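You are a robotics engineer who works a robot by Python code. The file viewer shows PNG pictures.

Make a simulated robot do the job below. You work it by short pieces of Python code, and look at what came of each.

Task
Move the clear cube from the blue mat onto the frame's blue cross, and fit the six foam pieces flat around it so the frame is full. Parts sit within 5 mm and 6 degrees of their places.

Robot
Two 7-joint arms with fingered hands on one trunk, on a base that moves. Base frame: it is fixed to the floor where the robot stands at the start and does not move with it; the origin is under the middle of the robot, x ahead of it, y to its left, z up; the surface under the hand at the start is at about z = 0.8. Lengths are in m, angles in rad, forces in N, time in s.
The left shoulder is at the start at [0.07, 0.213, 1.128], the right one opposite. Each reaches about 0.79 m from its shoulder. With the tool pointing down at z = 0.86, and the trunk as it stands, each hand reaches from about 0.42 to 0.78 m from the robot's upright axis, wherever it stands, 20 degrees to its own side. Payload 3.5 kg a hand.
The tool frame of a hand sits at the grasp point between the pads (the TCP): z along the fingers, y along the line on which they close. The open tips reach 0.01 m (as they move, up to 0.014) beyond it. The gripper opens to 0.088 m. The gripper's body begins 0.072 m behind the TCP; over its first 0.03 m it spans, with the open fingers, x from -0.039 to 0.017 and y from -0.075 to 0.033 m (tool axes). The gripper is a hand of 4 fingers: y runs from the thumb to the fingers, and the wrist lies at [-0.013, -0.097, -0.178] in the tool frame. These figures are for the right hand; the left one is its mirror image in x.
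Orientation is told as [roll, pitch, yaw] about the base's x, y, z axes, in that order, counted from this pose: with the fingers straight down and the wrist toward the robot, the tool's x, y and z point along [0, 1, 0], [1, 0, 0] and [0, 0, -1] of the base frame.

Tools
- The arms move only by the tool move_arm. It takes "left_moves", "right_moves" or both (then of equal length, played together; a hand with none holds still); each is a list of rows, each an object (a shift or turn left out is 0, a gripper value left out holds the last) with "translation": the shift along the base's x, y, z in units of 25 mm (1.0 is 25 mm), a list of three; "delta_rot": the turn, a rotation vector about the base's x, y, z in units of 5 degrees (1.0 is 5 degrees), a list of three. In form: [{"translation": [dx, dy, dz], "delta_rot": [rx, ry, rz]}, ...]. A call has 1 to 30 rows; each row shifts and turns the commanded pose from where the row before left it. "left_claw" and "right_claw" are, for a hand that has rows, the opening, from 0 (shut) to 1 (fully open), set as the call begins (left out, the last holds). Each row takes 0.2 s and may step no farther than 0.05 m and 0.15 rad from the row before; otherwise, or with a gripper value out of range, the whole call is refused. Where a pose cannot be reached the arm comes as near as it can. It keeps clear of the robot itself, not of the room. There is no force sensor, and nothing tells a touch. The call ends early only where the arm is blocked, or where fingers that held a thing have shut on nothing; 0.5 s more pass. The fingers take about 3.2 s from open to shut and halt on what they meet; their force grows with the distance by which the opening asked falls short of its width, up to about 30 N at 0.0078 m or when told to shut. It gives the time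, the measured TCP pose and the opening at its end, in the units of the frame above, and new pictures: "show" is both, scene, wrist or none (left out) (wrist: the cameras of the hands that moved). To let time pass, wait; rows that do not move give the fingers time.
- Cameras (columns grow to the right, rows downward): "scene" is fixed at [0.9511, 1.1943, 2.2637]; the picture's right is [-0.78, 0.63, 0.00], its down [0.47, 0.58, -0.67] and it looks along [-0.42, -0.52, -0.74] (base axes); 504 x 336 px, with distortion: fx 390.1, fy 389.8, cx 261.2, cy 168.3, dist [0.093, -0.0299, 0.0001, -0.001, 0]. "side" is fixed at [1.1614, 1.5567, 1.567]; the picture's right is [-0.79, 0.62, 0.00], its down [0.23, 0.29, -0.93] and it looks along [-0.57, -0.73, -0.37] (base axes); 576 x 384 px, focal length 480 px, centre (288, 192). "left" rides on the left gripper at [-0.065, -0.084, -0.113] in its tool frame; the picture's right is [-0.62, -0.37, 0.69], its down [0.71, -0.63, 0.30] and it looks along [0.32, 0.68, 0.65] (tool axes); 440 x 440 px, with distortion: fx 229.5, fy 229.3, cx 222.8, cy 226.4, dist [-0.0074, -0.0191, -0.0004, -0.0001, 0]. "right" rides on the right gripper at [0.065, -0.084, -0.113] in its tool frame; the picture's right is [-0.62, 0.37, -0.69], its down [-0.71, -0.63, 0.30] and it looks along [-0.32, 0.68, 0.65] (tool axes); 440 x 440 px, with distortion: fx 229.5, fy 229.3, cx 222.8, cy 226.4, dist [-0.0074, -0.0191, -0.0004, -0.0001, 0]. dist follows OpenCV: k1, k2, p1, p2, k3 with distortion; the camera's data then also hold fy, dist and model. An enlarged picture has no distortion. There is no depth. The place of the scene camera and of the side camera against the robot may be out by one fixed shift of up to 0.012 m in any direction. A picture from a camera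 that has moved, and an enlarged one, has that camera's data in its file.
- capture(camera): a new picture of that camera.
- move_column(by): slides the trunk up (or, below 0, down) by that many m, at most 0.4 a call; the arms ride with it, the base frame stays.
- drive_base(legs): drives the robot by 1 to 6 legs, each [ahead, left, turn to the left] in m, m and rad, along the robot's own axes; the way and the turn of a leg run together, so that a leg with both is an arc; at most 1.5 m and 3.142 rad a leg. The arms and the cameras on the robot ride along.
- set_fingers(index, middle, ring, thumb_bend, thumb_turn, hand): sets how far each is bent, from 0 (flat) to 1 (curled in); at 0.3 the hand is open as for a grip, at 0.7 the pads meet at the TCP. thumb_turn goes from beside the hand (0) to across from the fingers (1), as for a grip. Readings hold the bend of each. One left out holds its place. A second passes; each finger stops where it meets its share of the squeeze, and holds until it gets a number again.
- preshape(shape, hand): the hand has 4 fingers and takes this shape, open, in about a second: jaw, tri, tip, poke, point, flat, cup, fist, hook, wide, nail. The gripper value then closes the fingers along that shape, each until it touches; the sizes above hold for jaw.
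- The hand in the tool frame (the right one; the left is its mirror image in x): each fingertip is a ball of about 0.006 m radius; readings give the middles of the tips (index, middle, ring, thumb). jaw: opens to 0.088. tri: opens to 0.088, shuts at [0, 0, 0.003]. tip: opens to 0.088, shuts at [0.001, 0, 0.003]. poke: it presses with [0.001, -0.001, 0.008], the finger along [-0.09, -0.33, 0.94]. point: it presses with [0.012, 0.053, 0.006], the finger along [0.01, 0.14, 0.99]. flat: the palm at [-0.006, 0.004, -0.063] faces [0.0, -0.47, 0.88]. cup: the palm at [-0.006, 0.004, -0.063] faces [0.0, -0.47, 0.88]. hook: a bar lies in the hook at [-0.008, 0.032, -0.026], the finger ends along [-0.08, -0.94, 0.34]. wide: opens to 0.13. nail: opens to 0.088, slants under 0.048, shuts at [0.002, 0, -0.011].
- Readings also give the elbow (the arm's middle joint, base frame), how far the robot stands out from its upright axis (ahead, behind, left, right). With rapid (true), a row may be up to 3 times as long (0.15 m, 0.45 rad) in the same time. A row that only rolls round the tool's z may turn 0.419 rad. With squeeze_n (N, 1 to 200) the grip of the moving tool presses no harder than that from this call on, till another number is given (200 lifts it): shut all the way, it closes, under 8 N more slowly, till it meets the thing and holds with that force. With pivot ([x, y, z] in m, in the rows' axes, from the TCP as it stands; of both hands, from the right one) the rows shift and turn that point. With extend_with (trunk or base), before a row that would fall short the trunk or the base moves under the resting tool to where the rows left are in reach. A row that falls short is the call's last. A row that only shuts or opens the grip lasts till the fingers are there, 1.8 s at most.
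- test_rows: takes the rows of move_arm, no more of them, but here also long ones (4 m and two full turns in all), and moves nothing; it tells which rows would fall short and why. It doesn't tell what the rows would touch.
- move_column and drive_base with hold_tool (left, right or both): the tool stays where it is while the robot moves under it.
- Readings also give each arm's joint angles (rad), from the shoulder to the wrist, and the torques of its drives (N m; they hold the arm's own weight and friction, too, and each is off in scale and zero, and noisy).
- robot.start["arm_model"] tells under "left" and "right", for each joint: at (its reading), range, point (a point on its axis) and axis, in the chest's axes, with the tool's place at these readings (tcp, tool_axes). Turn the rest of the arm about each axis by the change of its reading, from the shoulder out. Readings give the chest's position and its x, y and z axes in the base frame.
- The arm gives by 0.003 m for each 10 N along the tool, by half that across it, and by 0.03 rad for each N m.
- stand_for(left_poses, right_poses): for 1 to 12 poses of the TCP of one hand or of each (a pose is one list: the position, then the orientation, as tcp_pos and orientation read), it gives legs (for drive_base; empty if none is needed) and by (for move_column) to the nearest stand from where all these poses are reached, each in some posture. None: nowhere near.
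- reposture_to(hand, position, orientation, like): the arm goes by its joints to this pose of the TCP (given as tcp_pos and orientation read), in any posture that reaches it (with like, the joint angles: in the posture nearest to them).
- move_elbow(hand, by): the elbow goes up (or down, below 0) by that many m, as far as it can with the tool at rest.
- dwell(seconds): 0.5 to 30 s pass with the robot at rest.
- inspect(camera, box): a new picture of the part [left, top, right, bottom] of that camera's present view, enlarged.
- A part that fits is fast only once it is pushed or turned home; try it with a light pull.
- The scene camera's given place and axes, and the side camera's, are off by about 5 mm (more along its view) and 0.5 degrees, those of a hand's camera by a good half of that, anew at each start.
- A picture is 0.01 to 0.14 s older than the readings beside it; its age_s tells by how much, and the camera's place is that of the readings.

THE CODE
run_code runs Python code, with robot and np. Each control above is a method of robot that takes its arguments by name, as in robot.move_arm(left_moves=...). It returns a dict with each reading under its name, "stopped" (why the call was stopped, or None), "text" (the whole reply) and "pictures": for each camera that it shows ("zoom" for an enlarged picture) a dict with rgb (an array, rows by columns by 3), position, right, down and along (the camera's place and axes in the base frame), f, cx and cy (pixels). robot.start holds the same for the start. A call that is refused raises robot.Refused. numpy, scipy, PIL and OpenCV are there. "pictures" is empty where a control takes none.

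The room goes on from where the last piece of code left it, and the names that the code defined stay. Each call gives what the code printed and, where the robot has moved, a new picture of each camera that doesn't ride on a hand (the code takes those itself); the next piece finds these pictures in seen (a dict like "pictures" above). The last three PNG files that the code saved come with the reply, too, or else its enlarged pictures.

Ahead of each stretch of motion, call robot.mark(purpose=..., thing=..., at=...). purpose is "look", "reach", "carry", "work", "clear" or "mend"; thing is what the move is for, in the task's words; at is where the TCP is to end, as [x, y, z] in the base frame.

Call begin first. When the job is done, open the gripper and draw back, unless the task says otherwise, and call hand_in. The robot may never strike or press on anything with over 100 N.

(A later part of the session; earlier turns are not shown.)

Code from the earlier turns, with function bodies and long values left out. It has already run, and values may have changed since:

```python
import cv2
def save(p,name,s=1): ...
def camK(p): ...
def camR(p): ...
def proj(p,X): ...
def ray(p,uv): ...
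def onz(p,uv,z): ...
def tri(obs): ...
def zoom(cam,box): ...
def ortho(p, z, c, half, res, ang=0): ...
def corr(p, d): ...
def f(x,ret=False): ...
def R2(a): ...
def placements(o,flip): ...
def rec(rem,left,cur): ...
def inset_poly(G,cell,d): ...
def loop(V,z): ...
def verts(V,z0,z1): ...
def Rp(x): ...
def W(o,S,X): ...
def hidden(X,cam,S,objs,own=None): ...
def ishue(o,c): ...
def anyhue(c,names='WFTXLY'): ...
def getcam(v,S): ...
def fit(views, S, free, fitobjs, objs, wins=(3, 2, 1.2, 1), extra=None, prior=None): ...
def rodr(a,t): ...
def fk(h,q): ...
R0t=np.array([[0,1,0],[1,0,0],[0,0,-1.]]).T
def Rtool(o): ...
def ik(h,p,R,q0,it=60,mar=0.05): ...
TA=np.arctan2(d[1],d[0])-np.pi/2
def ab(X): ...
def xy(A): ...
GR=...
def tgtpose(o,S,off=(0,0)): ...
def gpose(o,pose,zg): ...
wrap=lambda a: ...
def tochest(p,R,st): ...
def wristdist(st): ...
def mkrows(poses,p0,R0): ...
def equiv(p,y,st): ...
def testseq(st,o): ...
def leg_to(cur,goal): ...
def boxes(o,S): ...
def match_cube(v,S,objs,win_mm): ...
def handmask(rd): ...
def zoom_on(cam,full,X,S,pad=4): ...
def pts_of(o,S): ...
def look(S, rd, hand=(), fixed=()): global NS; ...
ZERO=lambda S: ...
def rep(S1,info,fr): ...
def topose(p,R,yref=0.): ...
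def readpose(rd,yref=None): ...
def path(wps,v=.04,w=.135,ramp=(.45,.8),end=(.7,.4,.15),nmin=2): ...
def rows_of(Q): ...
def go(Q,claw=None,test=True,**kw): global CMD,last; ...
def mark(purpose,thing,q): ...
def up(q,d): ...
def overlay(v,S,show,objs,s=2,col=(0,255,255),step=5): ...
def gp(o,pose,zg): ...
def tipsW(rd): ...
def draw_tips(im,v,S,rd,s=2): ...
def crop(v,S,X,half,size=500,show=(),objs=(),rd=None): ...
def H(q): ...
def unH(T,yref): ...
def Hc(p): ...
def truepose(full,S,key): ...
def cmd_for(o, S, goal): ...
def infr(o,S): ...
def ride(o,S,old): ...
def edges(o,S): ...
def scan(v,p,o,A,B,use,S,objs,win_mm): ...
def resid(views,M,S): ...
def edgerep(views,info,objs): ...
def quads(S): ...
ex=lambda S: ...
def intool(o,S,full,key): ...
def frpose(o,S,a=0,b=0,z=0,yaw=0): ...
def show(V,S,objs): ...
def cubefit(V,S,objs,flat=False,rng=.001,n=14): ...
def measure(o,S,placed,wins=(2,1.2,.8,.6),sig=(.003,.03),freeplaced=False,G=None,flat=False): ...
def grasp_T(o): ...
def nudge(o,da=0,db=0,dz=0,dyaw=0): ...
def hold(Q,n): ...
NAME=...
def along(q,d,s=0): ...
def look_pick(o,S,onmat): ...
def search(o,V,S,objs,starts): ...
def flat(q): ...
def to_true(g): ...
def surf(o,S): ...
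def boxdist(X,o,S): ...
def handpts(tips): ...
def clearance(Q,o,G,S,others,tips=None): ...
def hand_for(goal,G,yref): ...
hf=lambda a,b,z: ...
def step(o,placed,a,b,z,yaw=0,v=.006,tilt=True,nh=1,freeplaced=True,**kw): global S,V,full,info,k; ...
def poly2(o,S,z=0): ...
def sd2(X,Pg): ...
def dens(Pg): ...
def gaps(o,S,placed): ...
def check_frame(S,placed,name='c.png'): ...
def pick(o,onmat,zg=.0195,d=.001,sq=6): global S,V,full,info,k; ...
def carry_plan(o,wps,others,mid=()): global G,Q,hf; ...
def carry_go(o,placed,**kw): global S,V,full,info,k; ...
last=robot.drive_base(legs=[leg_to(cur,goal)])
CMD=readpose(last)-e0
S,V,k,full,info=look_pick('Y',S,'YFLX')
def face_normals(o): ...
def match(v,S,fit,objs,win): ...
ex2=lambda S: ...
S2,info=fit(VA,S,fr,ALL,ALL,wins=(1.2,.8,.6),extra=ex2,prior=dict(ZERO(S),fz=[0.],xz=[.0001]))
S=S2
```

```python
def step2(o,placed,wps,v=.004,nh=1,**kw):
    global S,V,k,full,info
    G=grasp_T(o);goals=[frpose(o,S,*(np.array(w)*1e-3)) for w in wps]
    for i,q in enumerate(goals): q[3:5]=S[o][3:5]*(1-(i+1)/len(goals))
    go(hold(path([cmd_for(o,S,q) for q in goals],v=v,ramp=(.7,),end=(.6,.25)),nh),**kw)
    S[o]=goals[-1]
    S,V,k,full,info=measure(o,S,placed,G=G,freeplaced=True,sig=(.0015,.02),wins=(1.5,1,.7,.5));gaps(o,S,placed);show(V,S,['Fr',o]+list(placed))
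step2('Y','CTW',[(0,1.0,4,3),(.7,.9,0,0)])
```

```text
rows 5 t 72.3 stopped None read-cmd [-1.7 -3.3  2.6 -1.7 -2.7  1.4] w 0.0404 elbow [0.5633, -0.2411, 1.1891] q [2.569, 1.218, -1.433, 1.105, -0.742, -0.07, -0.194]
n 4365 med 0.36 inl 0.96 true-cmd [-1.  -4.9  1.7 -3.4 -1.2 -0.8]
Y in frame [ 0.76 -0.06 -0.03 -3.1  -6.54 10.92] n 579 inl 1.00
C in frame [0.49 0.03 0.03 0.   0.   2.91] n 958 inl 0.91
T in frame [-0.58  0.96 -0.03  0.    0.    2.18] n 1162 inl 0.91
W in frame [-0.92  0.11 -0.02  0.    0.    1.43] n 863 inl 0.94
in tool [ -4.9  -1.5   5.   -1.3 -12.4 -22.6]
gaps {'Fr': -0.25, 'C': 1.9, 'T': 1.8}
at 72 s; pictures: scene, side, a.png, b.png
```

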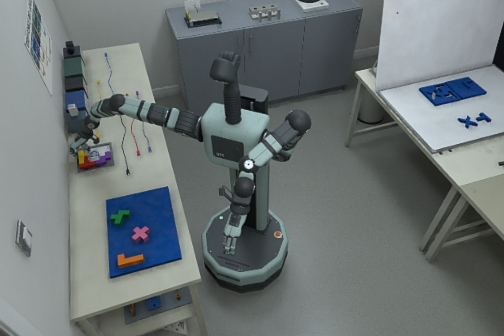

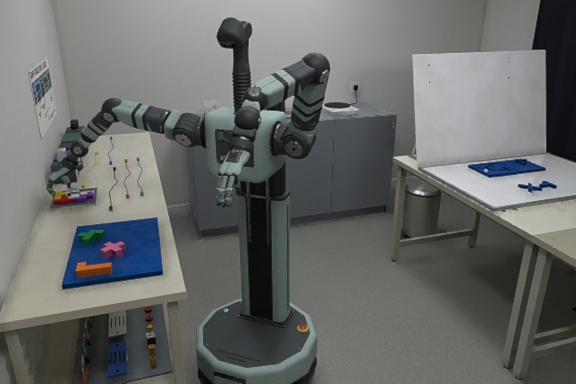

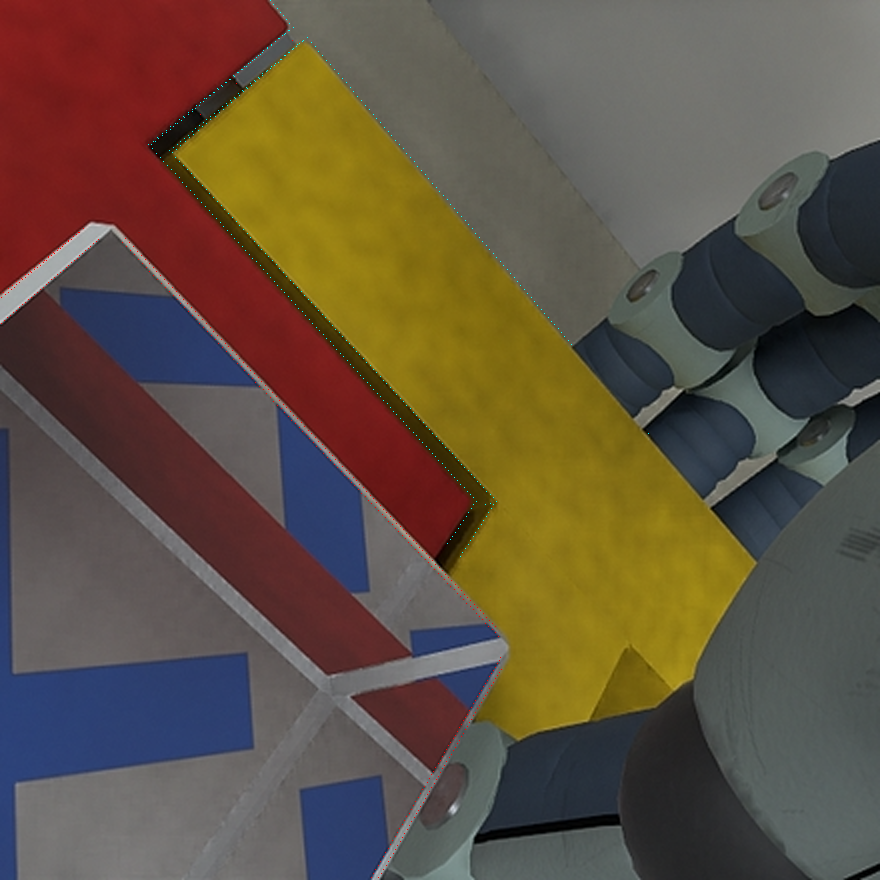

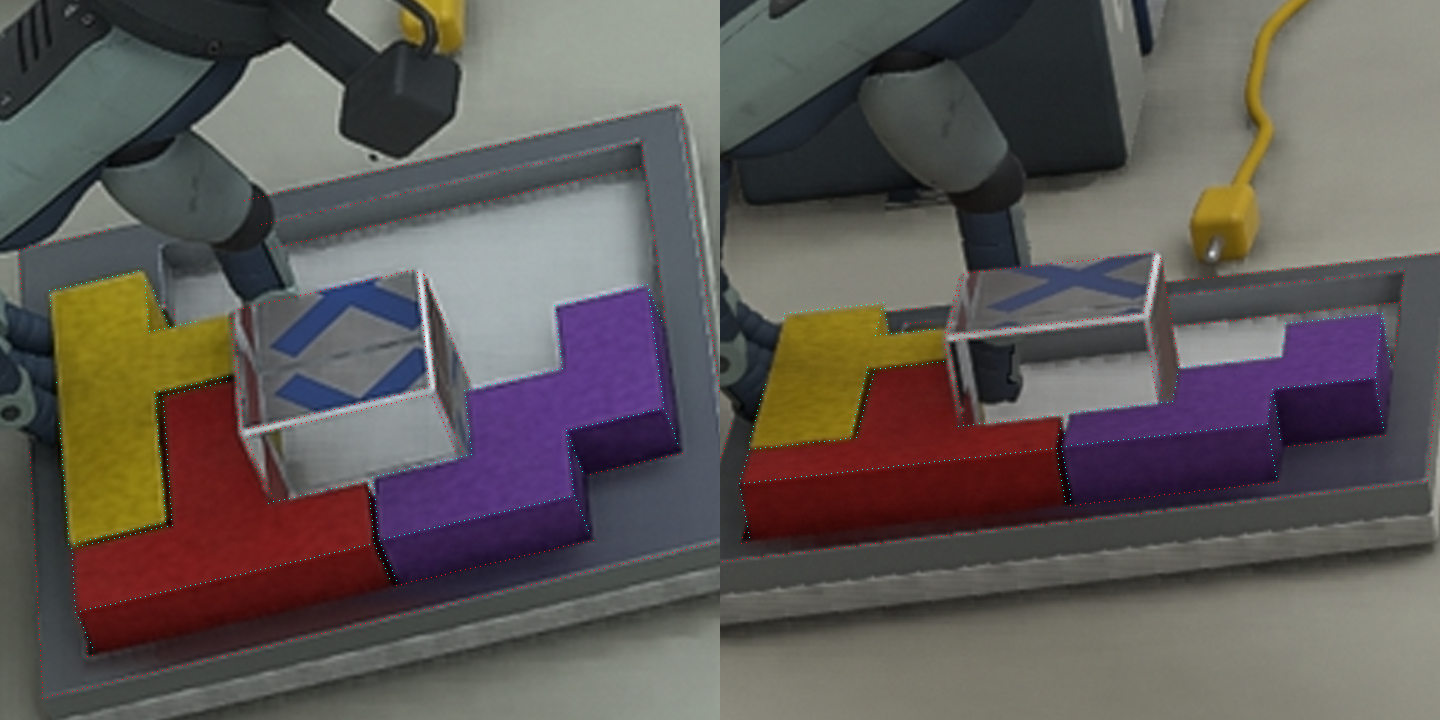

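```python
def settle(o):
    S[o]=flat(S[o]);S[o][2]=S['Fr'][2]
mark('clear',NAME['Y'],up(CMD,.06))
go(np.array([CMD]),claw=.75,test=False);print(last['right_fingertips'])
S,V,k,full,info=measure('Y',S,'CTW',freeplaced=True,sig=(.0015,.02),wins=(1.5,1,.7,.5));gaps('Y',S,'CTW')
assert abs(infr('Y',S)[2])<.001;settle('Y')
GR['F']=((-.010,-.036),-90,.023)
OFF=np.array([.003,.003,-.0012,0,-.001,-.001])
o='F';g=along(gp(o,S[o],.0195),.002);print(ab(g),np.degrees(g[5]-TA))
Q=path([up(CMD,.06),up(CMD,.10),up(g+OFF,.085),up(g+OFF,.022)],ramp=(.6,.9))
assert clearance(Q,None,None,S,['Fr','C']+list('TWYFLX'))>1
mark('reach',NAME[o],g)
go(Q,claw=.44);print(last['right_fingertips'])
S,V,k,full,info=look_pick('F',S,'FLX')
```

```text
rows 1 t 73.8 stopped None read-cmd [-1.7 -3.2  2.2  0.2 -3.3  1.4] w 0.0675 elbow [0.5633, -0.2411, 1.1891] q [2.571, 1.218, -1.433, 1.107, -0.742, -0.07, -0.194]
[[0.006, 0.0391, 0.004], [-0.009, 0.0387, 0.0036], [-0.0238, 0.0389, -0.0006], [0.0004, -0.0401, 0.003]]
n 4467 med 0.36 inl 0.96 true-cmd [-1.  -4.8  1.3 -2.5 -1.1 -1. ]
Y in frame [ 0.49  0.1   0.11 -7.43 -6.17 10.51] n 675 inl 0.94
C in frame [0.5  0.   0.03 0.   0.   3.12] n 957 inl 0.92
T in frame [-0.59  0.95 -0.03  0.    0.    2.45] n 1155 inl 0.91
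W in frame [-0.92  0.09 -0.02  0.    0.    1.6 ] n 871 inl 0.94
in tool [ -5.1  -1.3   5.5  -6.5 -12.2 -22.9]
gaps {'Fr': 0.04, 'C': 1.58, 'T': 1.55}
[0.73410698 0.32495795] 160.35767480488252
clearance (hand, piece) mm {'Fr': (7.8, 999.0), 'C': (2.0, 999.0), 'T': (7.9, 999.0), 'Y': (5.3, 999.0), 'F': (12.7, 999.0)}
rows 25 t 79.3 stopped None read-cmd [-1.4 -5.4  1.8  2.1  1.8  2. ] w 0.038 elbow [0.6661, -0.0594, 1.1817] q [1.927, 0.649, -0.243, 0.993, -1.194, -1.187, -1.506]
[[0.0048, 0.0259, 0.004], [-0.0089, 0.0246, 0.0037], [-0.0223, 0.0263, -0.0001], [0.0006, -0.0262, 0.0037]]
n 1859 med 0.38 inl 0.95 true-cmd [-2.8 -4.1  1.3  1.6  1.1  1.3] moved [0.  0.2 0.1 4.2 1.  0.1] in tool [ -1.1  -0.8 -17.5  -1.4  -2.3  -0.2]
at 79 s; pictures: scene, side, a.png, b.png
```

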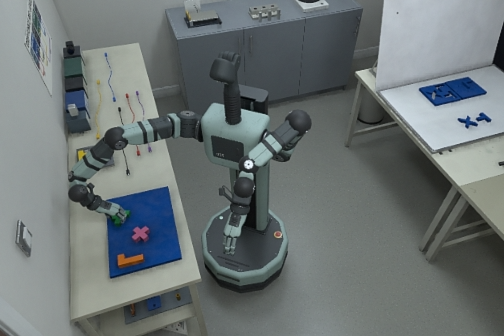

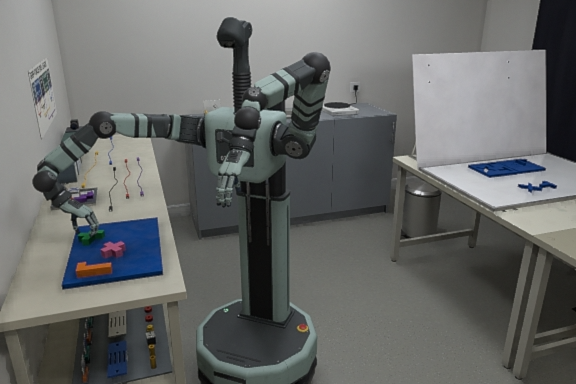

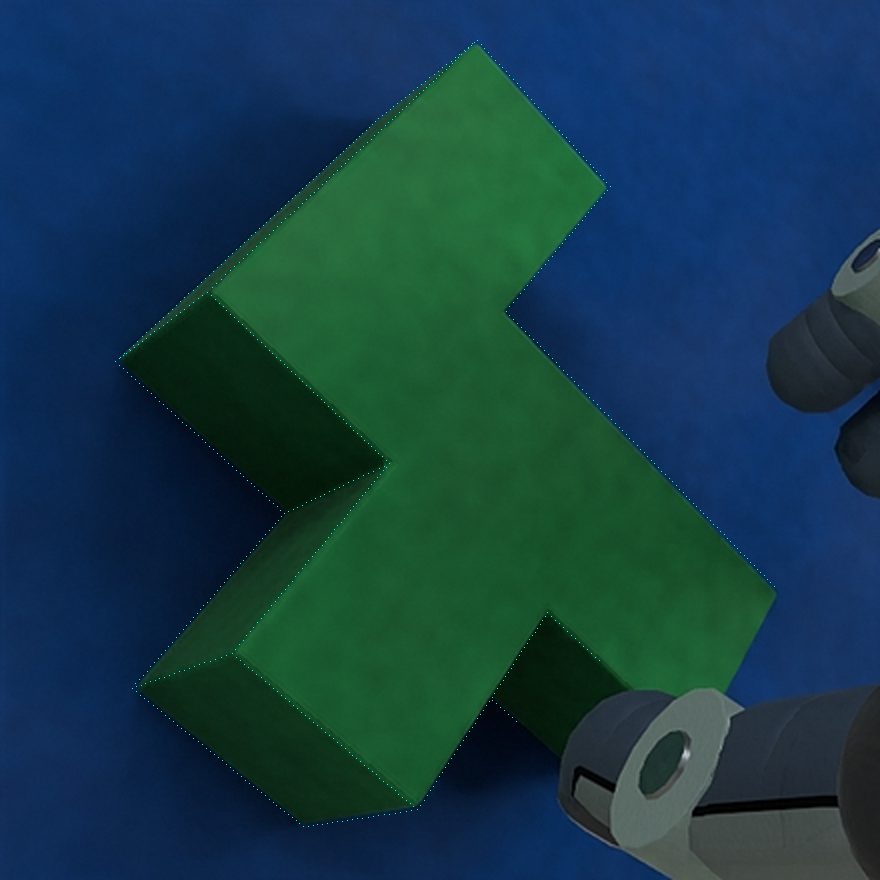

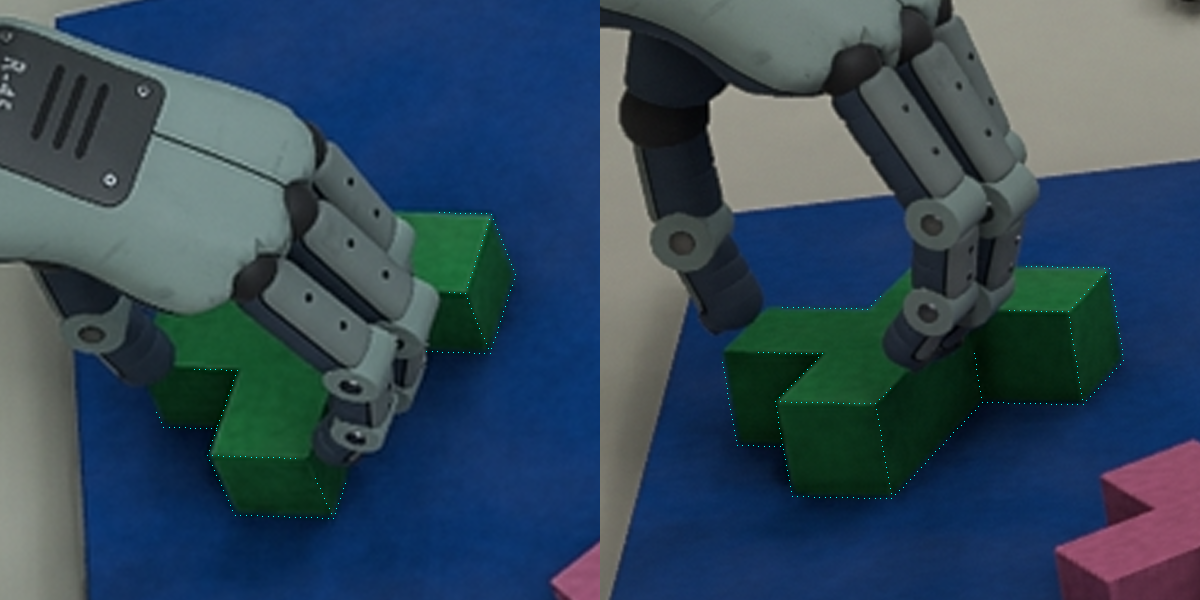

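```python
def thumb_view(name='c.png'):
    tp=truepose(full,S,k);R=Rp(tp)@R0t;ims=[]
    zt=zoom_on('right',full,tp[:3]+np.array([(0,y,z) for y in(-.055,.0) for z in(-.05,.012)])@R.T,S)
    for v,x in((V[-1],0.),(dict(V[0],p=zt),.0065)):
        Y,Zz=np.meshgrid(np.arange(-.06,.02,.00015),np.arange(-.06,.02,.00015))
        uv=proj(getcam(v,S),tp[:3]+np.c_[np.full(Y.size,x),Y.ravel(),Zz.ravel()]@R.T)-.5
        im=cv2.remap(v['p']['rgb'],uv[:,0].reshape(Y.shape).astype('f4'),uv[:,1].reshape(Y.shape).astype('f4'),cv2.INTER_CUBIC)
        for t in range(-50,20,10):
            u=int((t+60)/.15);im[::4,u]=(255,255,0);im[u,::4]=(255,255,0);cv2.putText(im,str(t),(u+2,12),0,.4,(255,0,0));cv2.putText(im,str(t),(2,u-2),0,.4,(255,0,0))
        ims.append(im)
    save(np.hstack(ims),name)
thumb_view()
```

```text
at 79 s; pictures: c.png
```

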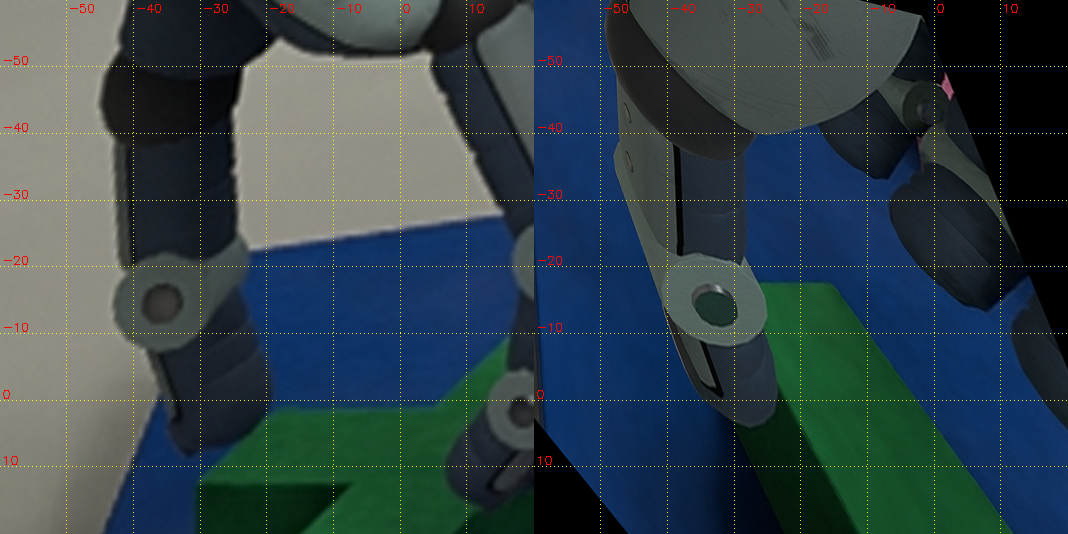

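```python
pick('F','FLX',d=.003,sq=8);thumb_view()
```

```text
rows 4 t 80.5 stopped None read-cmd [-0.8 -4.8  2.1  2.9  1.9  0. ] w 0.038 elbow [0.6675, -0.0577, 1.1663] q [1.859, 0.646, -0.216, 0.962, -1.173, -1.159, -1.532]
n 1741 med 0.40 inl 0.95 true-cmd [-1.8 -3.5  1.7  3.   1.4  0.6] moved [ 0.  -0.  -0.1  0.3 -0.7  0.2] in tool [-2.3  0.9  4.1 -1.7 -1.5  0.7]
rows 1 t 81.9 stopped None read-cmd [-0.9 -4.7  2.2  2.9  1.9  2. ] w 0.0182 elbow [0.6675, -0.0577, 1.1663] q [1.861, 0.646, -0.218, 0.962, -1.175, -1.159, -1.531]
[[0.005, 0.0138, 0.0043], [-0.0089, 0.0156, 0.0036], [-0.0241, 0.0089, 0.0001], [-0.0004, -0.0171, 0.0018]]
n 1705 med 0.41 inl 0.94 true-cmd [-1.9 -3.2  1.9  2.9  1.6  1. ] moved [ -0.5   0.2   0.7 -13.3 -12.8  -3.6] in tool [-1.7  1.1  4.5 -0.3 17.  -3.2]
at 82 s; pictures: scene, side, a.png, b.png, c.png
```

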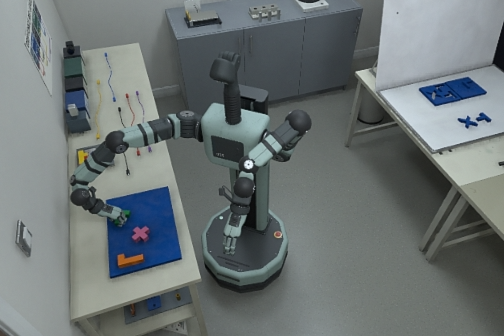

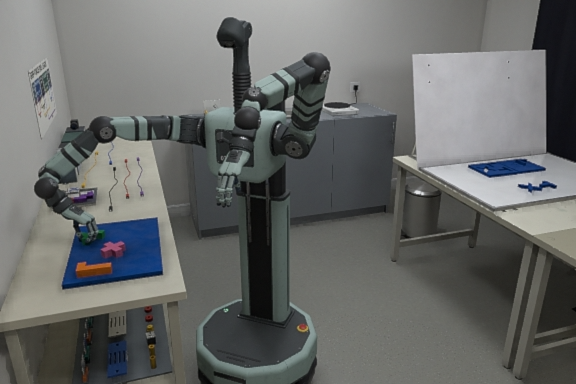

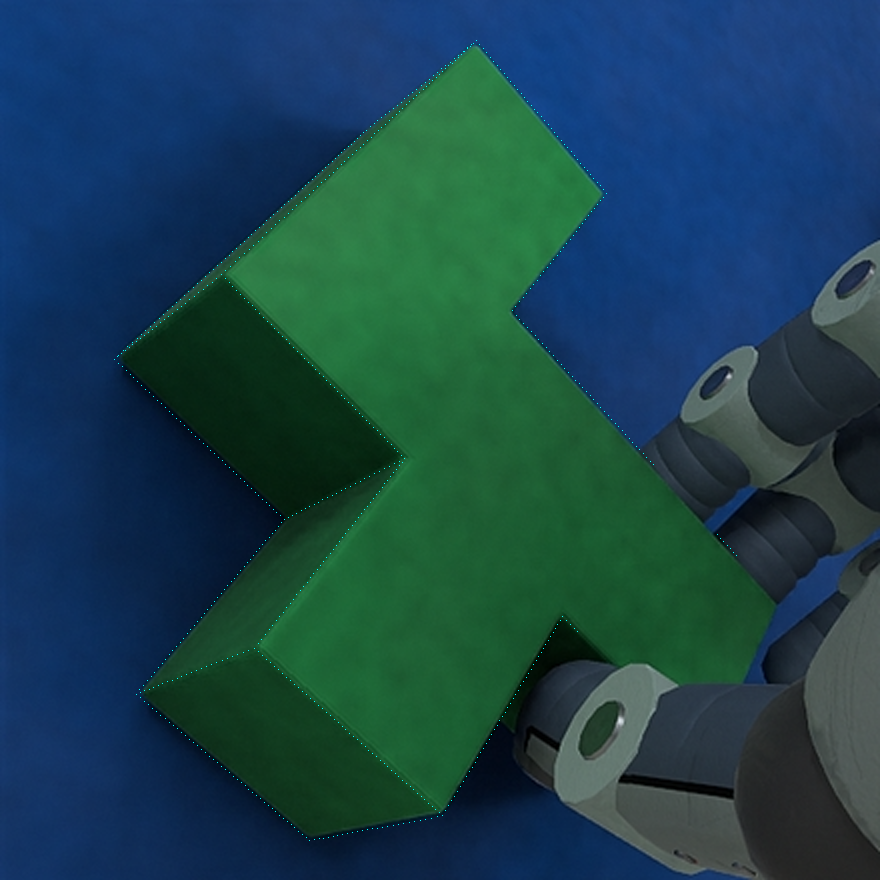

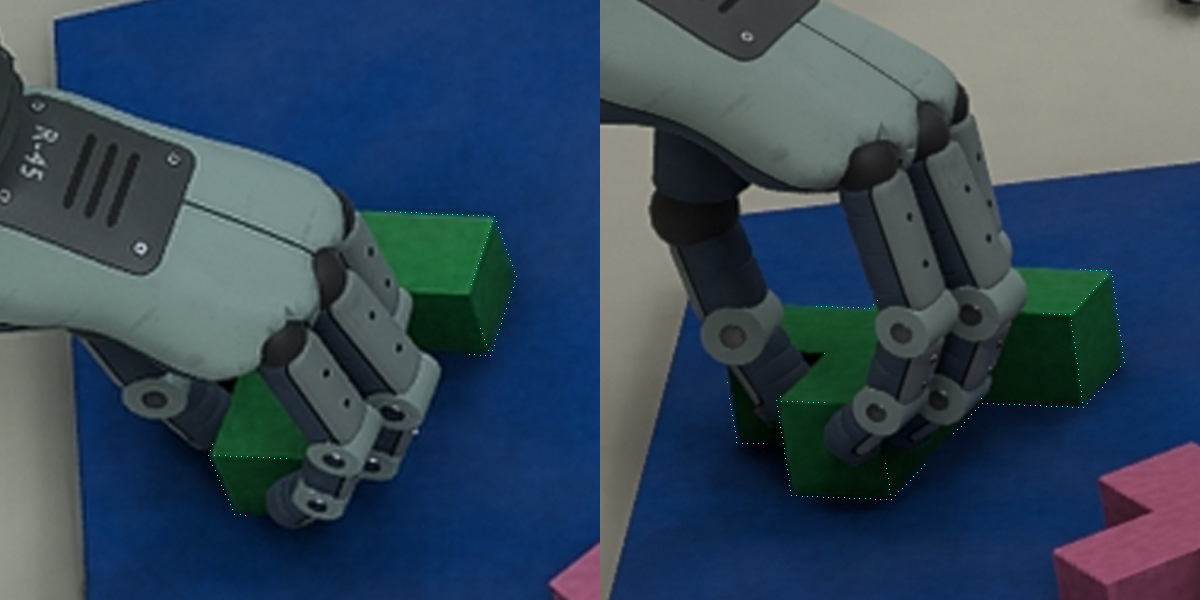

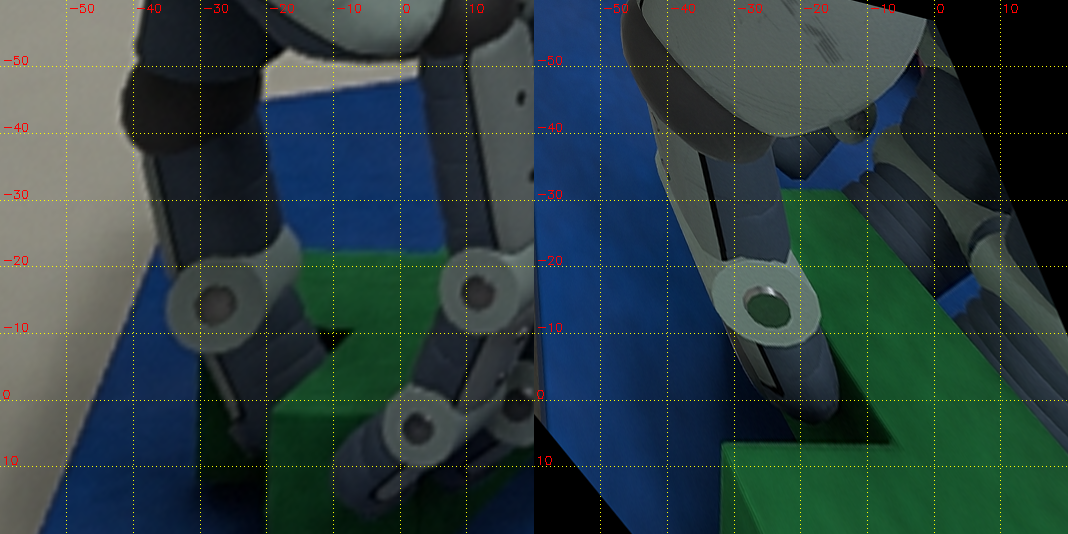

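```python
o='F';G=grasp_T(o);yr=S['Fr'][5]+np.radians(GR[o][1]);OFF=np.array([.002,.0035,-.0016,0,-.001,-.001])
hf=lambda a,b,z: hand_for(frpose(o,S,a,b,z),G,yr)+OFF
Q=path([up(CMD,.05),up(CMD,.08),hf(-.02,.02,.10),hf(-.008,-.010,.075),hf(-.006,-.007,.04),hf(-.005,-.006,.02)],w=.19,v=.035)
print(len(Q));clearance(Q,o,G,S,['Fr']+list('CTWYLX'))
print(robot.test_rows(right_moves=rows_of(Q))['text'])
print(np.c_[ab(Q),Q[:,2],np.degrees(Q[:,5]-TA)].round(3))
```

```text
30
clearance (hand, piece) mm {'Fr': (24.6, 9.6), 'C': (11.1, 3.0), 'T': (41.0, 6.0), 'Y': (35.6, 2.7)}
every row is in reach
right fingertips at the last pose, as now bent (base frame): [[0.686, -0.479, 0.848], [0.672, -0.475, 0.849], [0.661, -0.465, 0.852], [0.691, -0.448, 0.849]]
[[  0.735   0.33    0.852 160.299]
 [  0.735   0.33    0.879 160.299]
 [  0.735   0.323   0.907 156.833]
 [  0.738   0.303   0.911 146.219]
 [  0.74    0.282   0.913 135.606]
 [  0.743   0.262   0.915 124.992]
 [  0.745   0.241   0.917 114.379]
 [  0.748   0.221   0.918 103.765]
 [  0.75    0.2     0.919  93.151]
 [  0.753   0.18    0.92   82.538]
 [  0.755   0.159   0.921  71.924]
 [  0.758   0.139   0.922  61.311]
 [  0.76    0.118   0.922  50.697]
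 [  0.763   0.098   0.923  40.083]
 [  0.765   0.077   0.923  29.47 ]
 [  0.768   0.057   0.924  18.856]
 [  0.77    0.036   0.924   8.243]
 [  0.773   0.015   0.925  -2.371]
 [  0.775  -0.006   0.925 -12.985]
 [  0.778  -0.026   0.925 -23.598]
 [  0.781  -0.048   0.925 -34.212]
 [  0.783  -0.069   0.925 -44.825]
 [  0.786  -0.09    0.925 -55.439]
 [  0.79   -0.112   0.924 -66.053]
 [  0.793  -0.135   0.923 -76.666]
 [  0.798  -0.161   0.919 -87.242]
 [  0.806  -0.178   0.892 -87.924]
 [  0.807  -0.176   0.868 -87.924]
 [  0.808  -0.175   0.855 -87.924]
 [  0.808  -0.175   0.849 -87.924]]
at 82 s; pictures: scene, side
```

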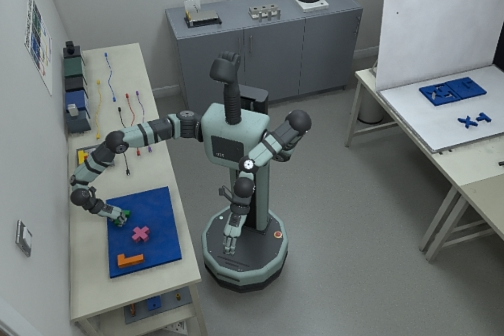

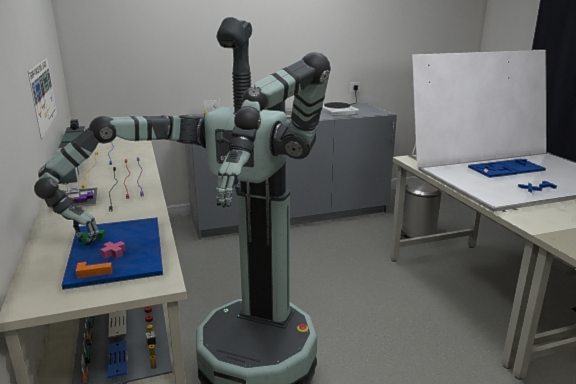

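```python
Q=path([up(CMD,.05),up(CMD,.08),hf(-.02,0,.10),hf(-.012,-.018,.08),hf(-.009,-.012,.048),hf(-.007,-.009,.028)],w=.19,v=.035)
assert clearance(Q,o,G,S,['Fr']+list('CTWYLX'))>5 and len(Q)<=30
carry_go('F','CTWY',rapid=True)
```

```text
clearance (hand, piece) mm {'Fr': (30.2, 17.6), 'C': (16.3, 5.9), 'T': (46.6, 9.8), 'Y': (40.4, 6.2)}
rows 30 t 88.3 stopped None read-cmd [-4.  -4.   3.2 -3.3  6.6  4.3] w 0.0155 elbow [0.6238, -0.1531, 1.2252] q [2.262, 0.866, -1.114, 1.436, 0.148, -0.403, 1.199]
[[0.005, 0.0138, 0.0043], [-0.0089, 0.0135, 0.0045], [-0.0223, 0.0077, -0.0001], [0.0009, -0.0172, 0.0024]]
n 5727 med 0.37 inl 0.97 true-cmd [-3.9 -5.8  2.2 -2.4  9.2  1.9]
F in frame [ -8.41 -12.18  27.3  -28.83  23.03 -13.18] n 1655 inl 0.92
C in frame [ 0.54 -0.06  0.03  0.    0.    2.63] n 996 inl 0.98
T in frame [-0.52  0.98 -0.03  0.    0.   -0.37] n 530 inl 0.96
W in frame [-0.87  0.04 -0.02  0.    0.    0.25] n 565 inl 0.96
Y in frame [ 0.22  0.32  0.    0.    0.   18.72] n 1193 inl 0.89
in tool [ -2.4   1.3   3.9 -16.5  -6.7 -17.1]
gaps {'Fr': -11.57}
at 88 s; pictures: scene, side, a.png, b.png
```

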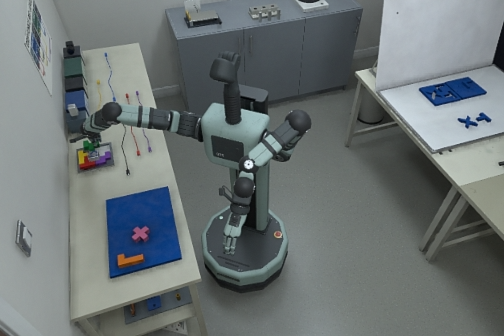

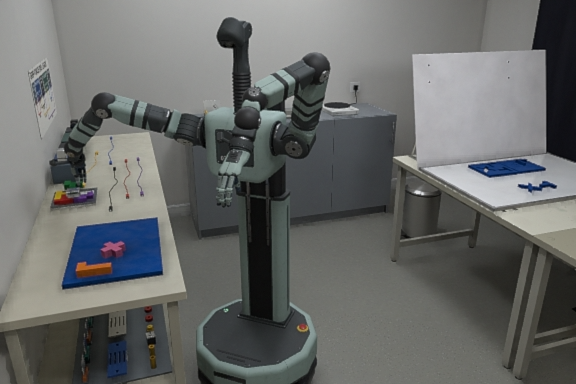

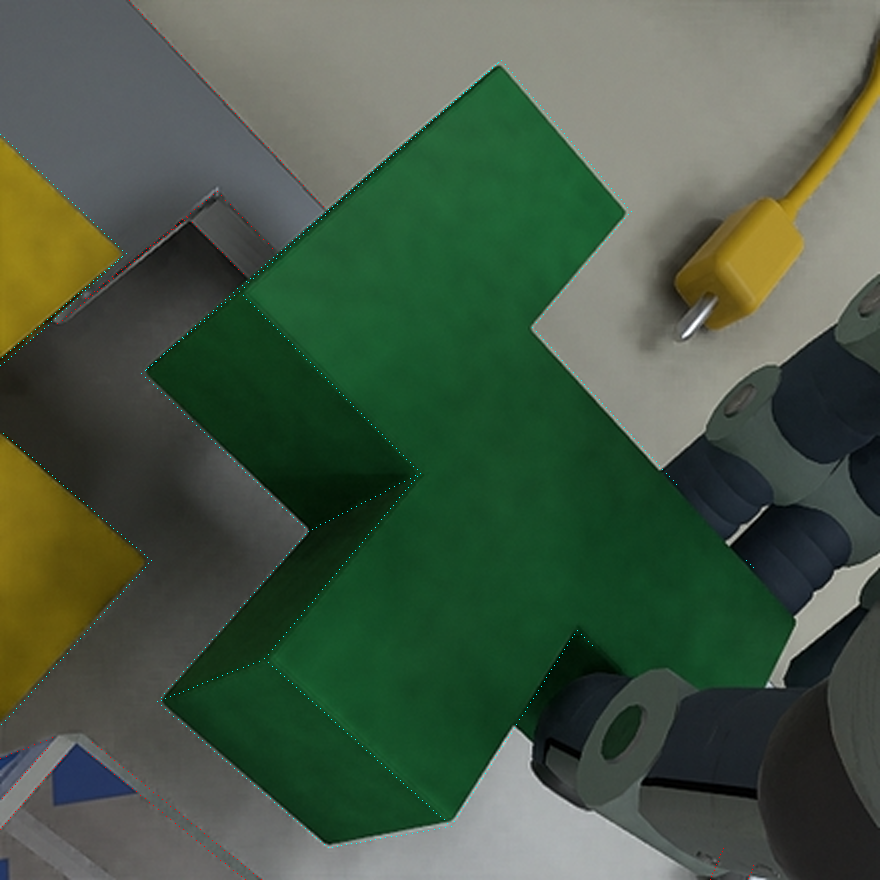

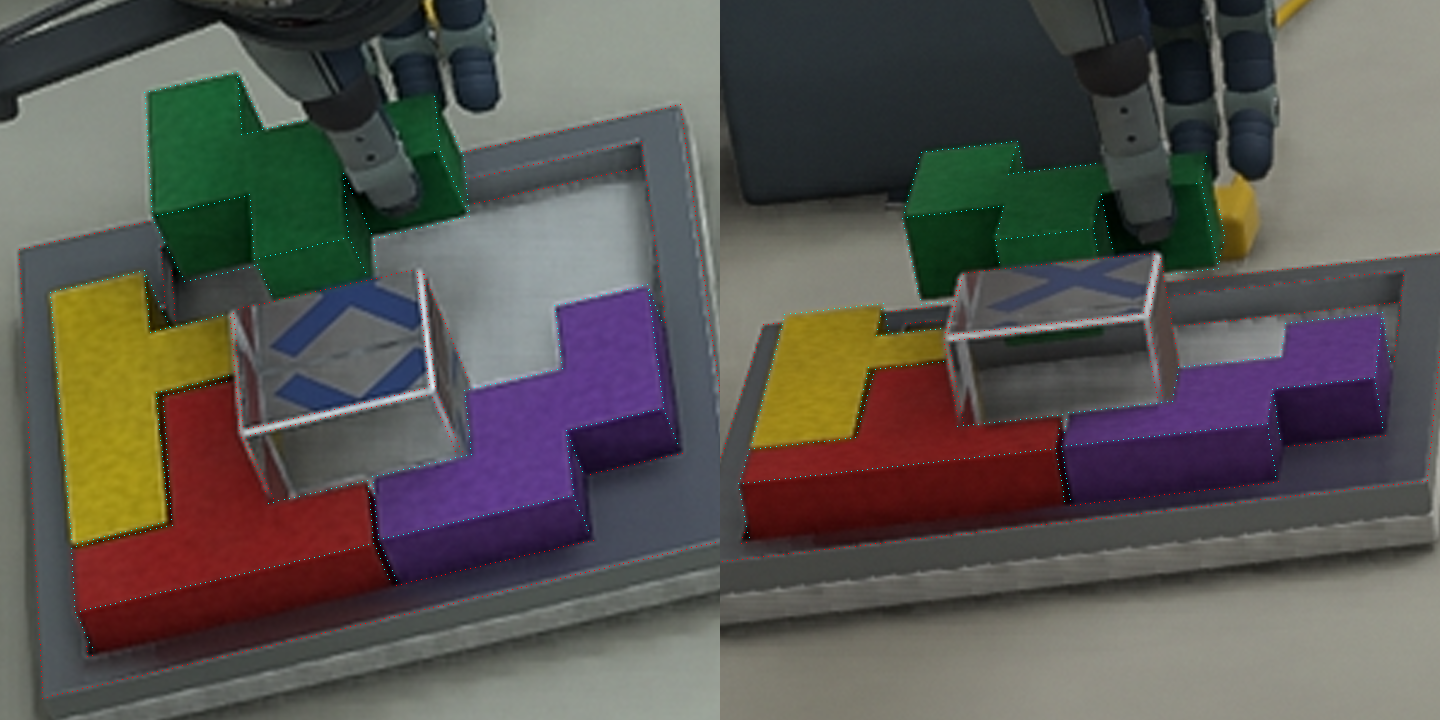

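```python
step2('F','CTWY',[(-4.5,-6,14,-5),(-.5,.1,11,0)],v=.007)
```

```text
rows 6 t 89.6 stopped None read-cmd [-4.3 -5.1  2.5  1.8  5.1  7.2] w 0.0156 elbow [0.6226, -0.1558, 1.2228] q [2.25, 0.894, -1.066, 1.422, 0.143, -0.372, 1.208]
n 6654 med 0.41 inl 0.98 true-cmd [-4.5 -6.6  1.7  2.5  6.   5.8]
F in frame [-1.    0.13 10.8  15.21 -3.07 21.94] n 1027 inl 0.96
C in frame [0.52 0.01 0.03 0.   0.   2.23] n 1140 inl 0.98
T in frame [-0.56  1.01 -0.03  0.    0.    0.3 ] n 1348 inl 0.87
W in frame [-1.    0.09 -0.02  0.    0.    0.24] n 778 inl 0.93
Y in frame [ 0.28  0.31  0.    0.    0.   16.57] n 1571 inl 0.99
in tool [ -2.4   1.    3.8 -14.5   2.7   0.9]
gaps {'Fr': 1.23, 'C': 0.78, 'T': 2.84, 'Y': 0.35}
at 90 s; pictures: scene, side, a.png, b.png
```

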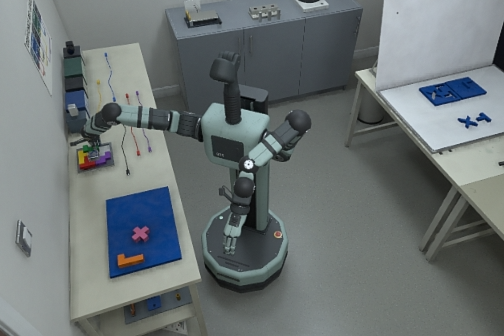

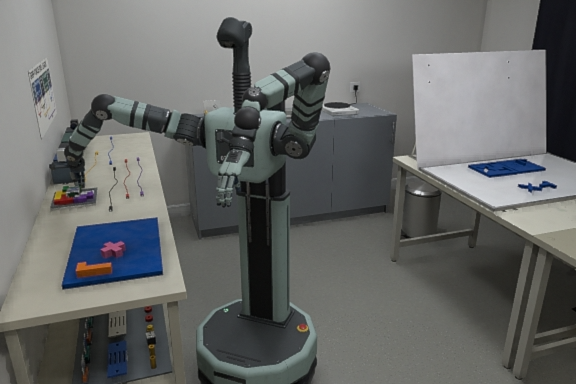

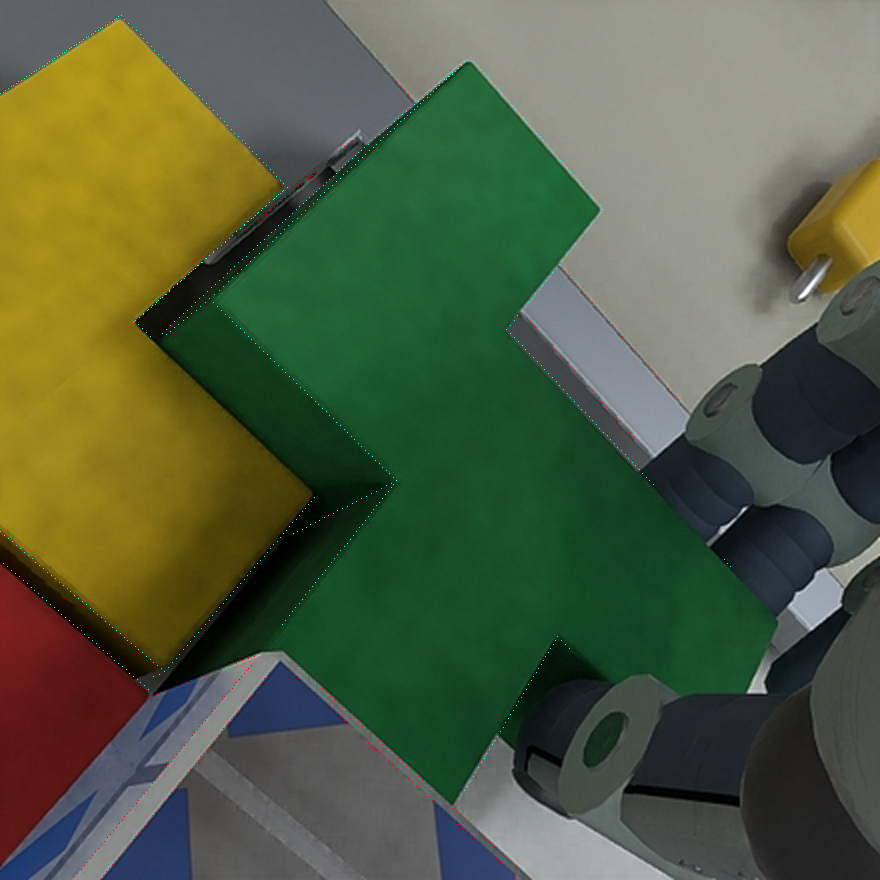

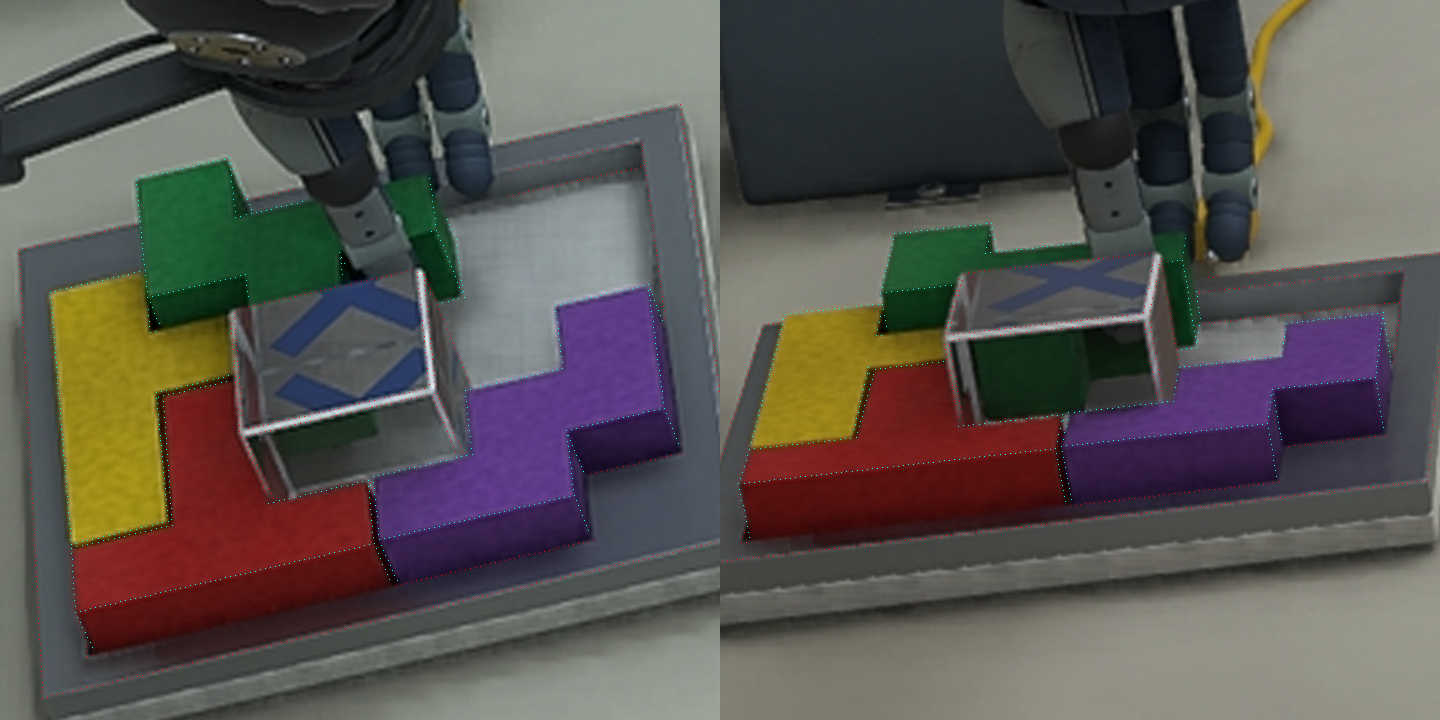

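```python
step2('F','CTWY',[(-.7,.1,4,14),(1.0,-.4,.2,3)],v=.004)
```

```text
rows 6 t 90.9 stopped None read-cmd [-3.7 -4.9  4.3  4.3 -0.4  5.1] w 0.0162 elbow [0.6283, -0.1605, 1.2098] q [2.203, 0.911, -1.011, 1.391, 0.176, -0.386, 1.23]
n 6216 med 0.38 inl 0.97 true-cmd [-3.8 -5.4  2.5  5.9  1.9  4.1]
F in frame [  1.21   0.82   1.21   0.28  -0.8  -13.17] n 804 inl 0.98
C in frame [0.55 0.14 0.03 0.   0.   3.08] n 1448 inl 0.97
T in frame [-0.51  0.98 -0.03  0.    0.    0.78] n 1181 inl 0.89
W in frame [-0.94  0.08 -0.02  0.    0.   -1.04] n 879 inl 0.90
Y in frame [0.72 0.5  0.   0.   0.   5.5 ] n 1060 inl 0.99
in tool [ -2.7   0.8   4.1 -16.5  -1.5 -13.7]
gaps {'Fr': -0.02, 'C': 0.11, 'T': 1.22, 'Y': 0.06}
at 91 s; pictures: scene, side, a.png, b.png
```

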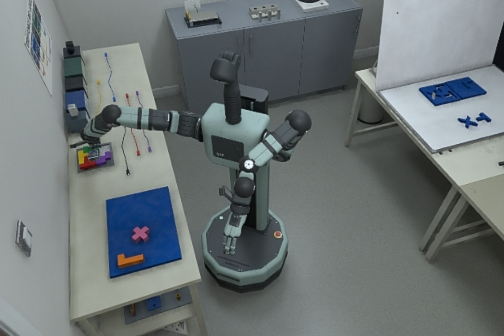

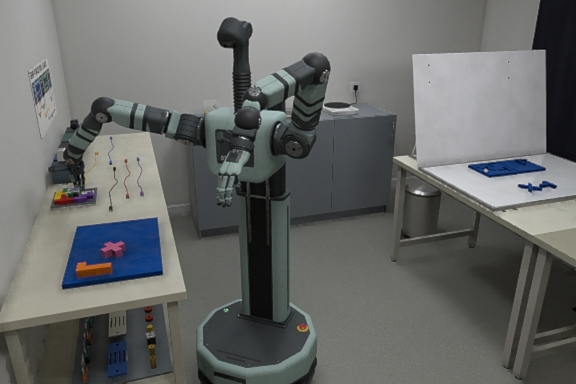

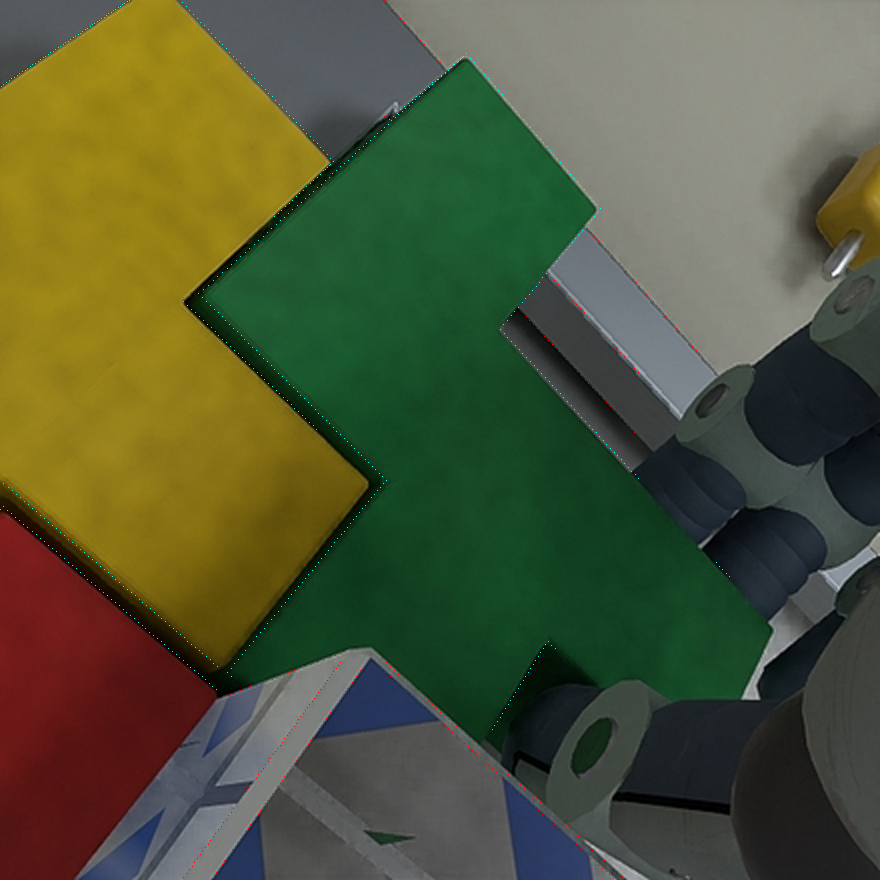

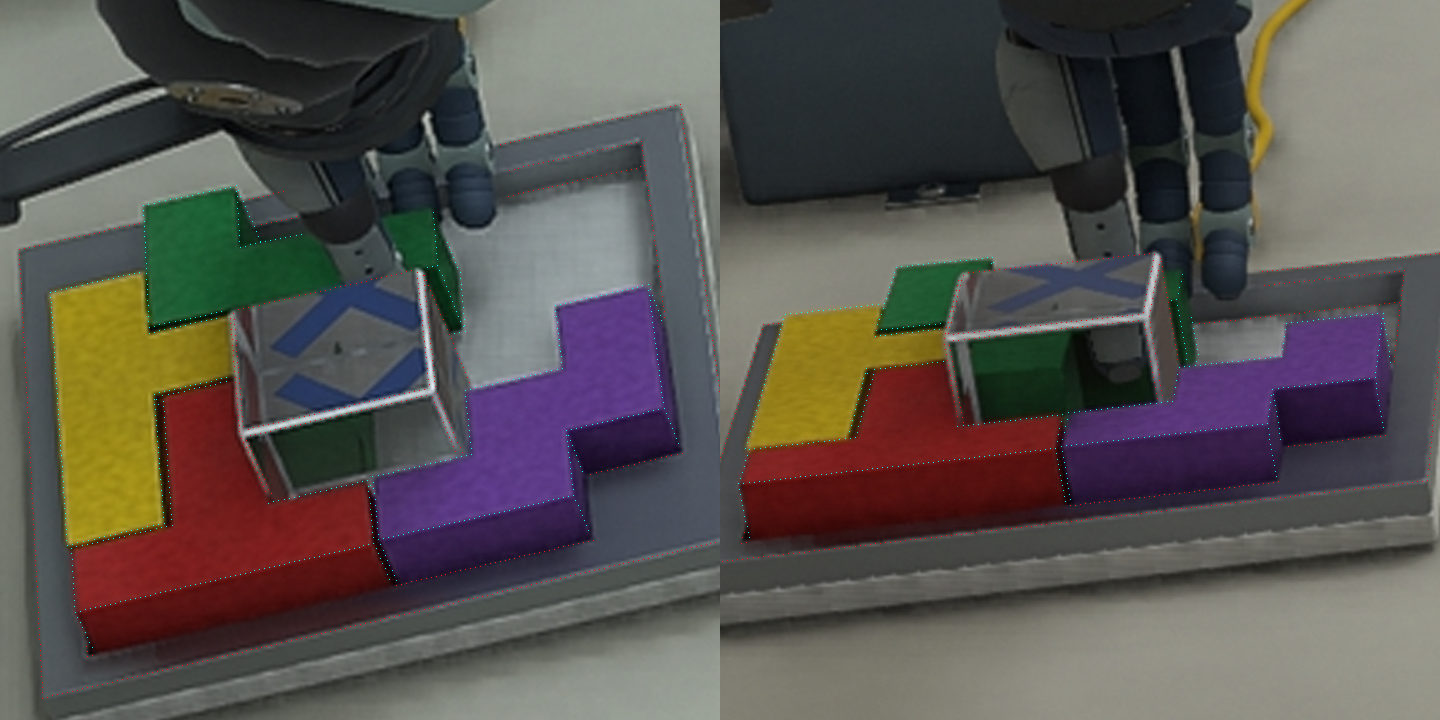

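```python
step('F','CTWY',.9,-.6,0,yaw=-7,tilt=False)
```

```text
rows 3 t 91.6 stopped None read-cmd [-3.3 -2.6  2.8  4.2 -0.4 -0.1] w 0.0161 elbow [0.6272, -0.1621, 1.2075] q [2.197, 0.916, -1.007, 1.386, 0.175, -0.382, 1.23]
n 5736 med 0.35 inl 0.98 true-cmd [-2.8 -4.6  2.3  4.7  1.5  0.1]
F in frame [  1.24   0.54   0.17   0.16   5.68 -15.22] n 544 inl 0.98
C in frame [0.54 0.18 0.03 0.   0.   2.73] n 1446 inl 0.97
T in frame [-0.52  1.02 -0.03  0.    0.    0.86] n 1169 inl 0.92
W in frame [-0.96  0.05 -0.02  0.    0.   -3.95] n 679 inl 0.97
Y in frame [0.91 0.51 0.   0.   0.   1.19] n 1058 inl 1.00
in tool [ -3.    0.7   4.6 -23.7  -0.7 -17.9]
gaps {'Fr': -0.03, 'C': 0.4, 'T': 1.56, 'Y': 0.12}
at 92 s; pictures: scene, side, a.png, b.png
```

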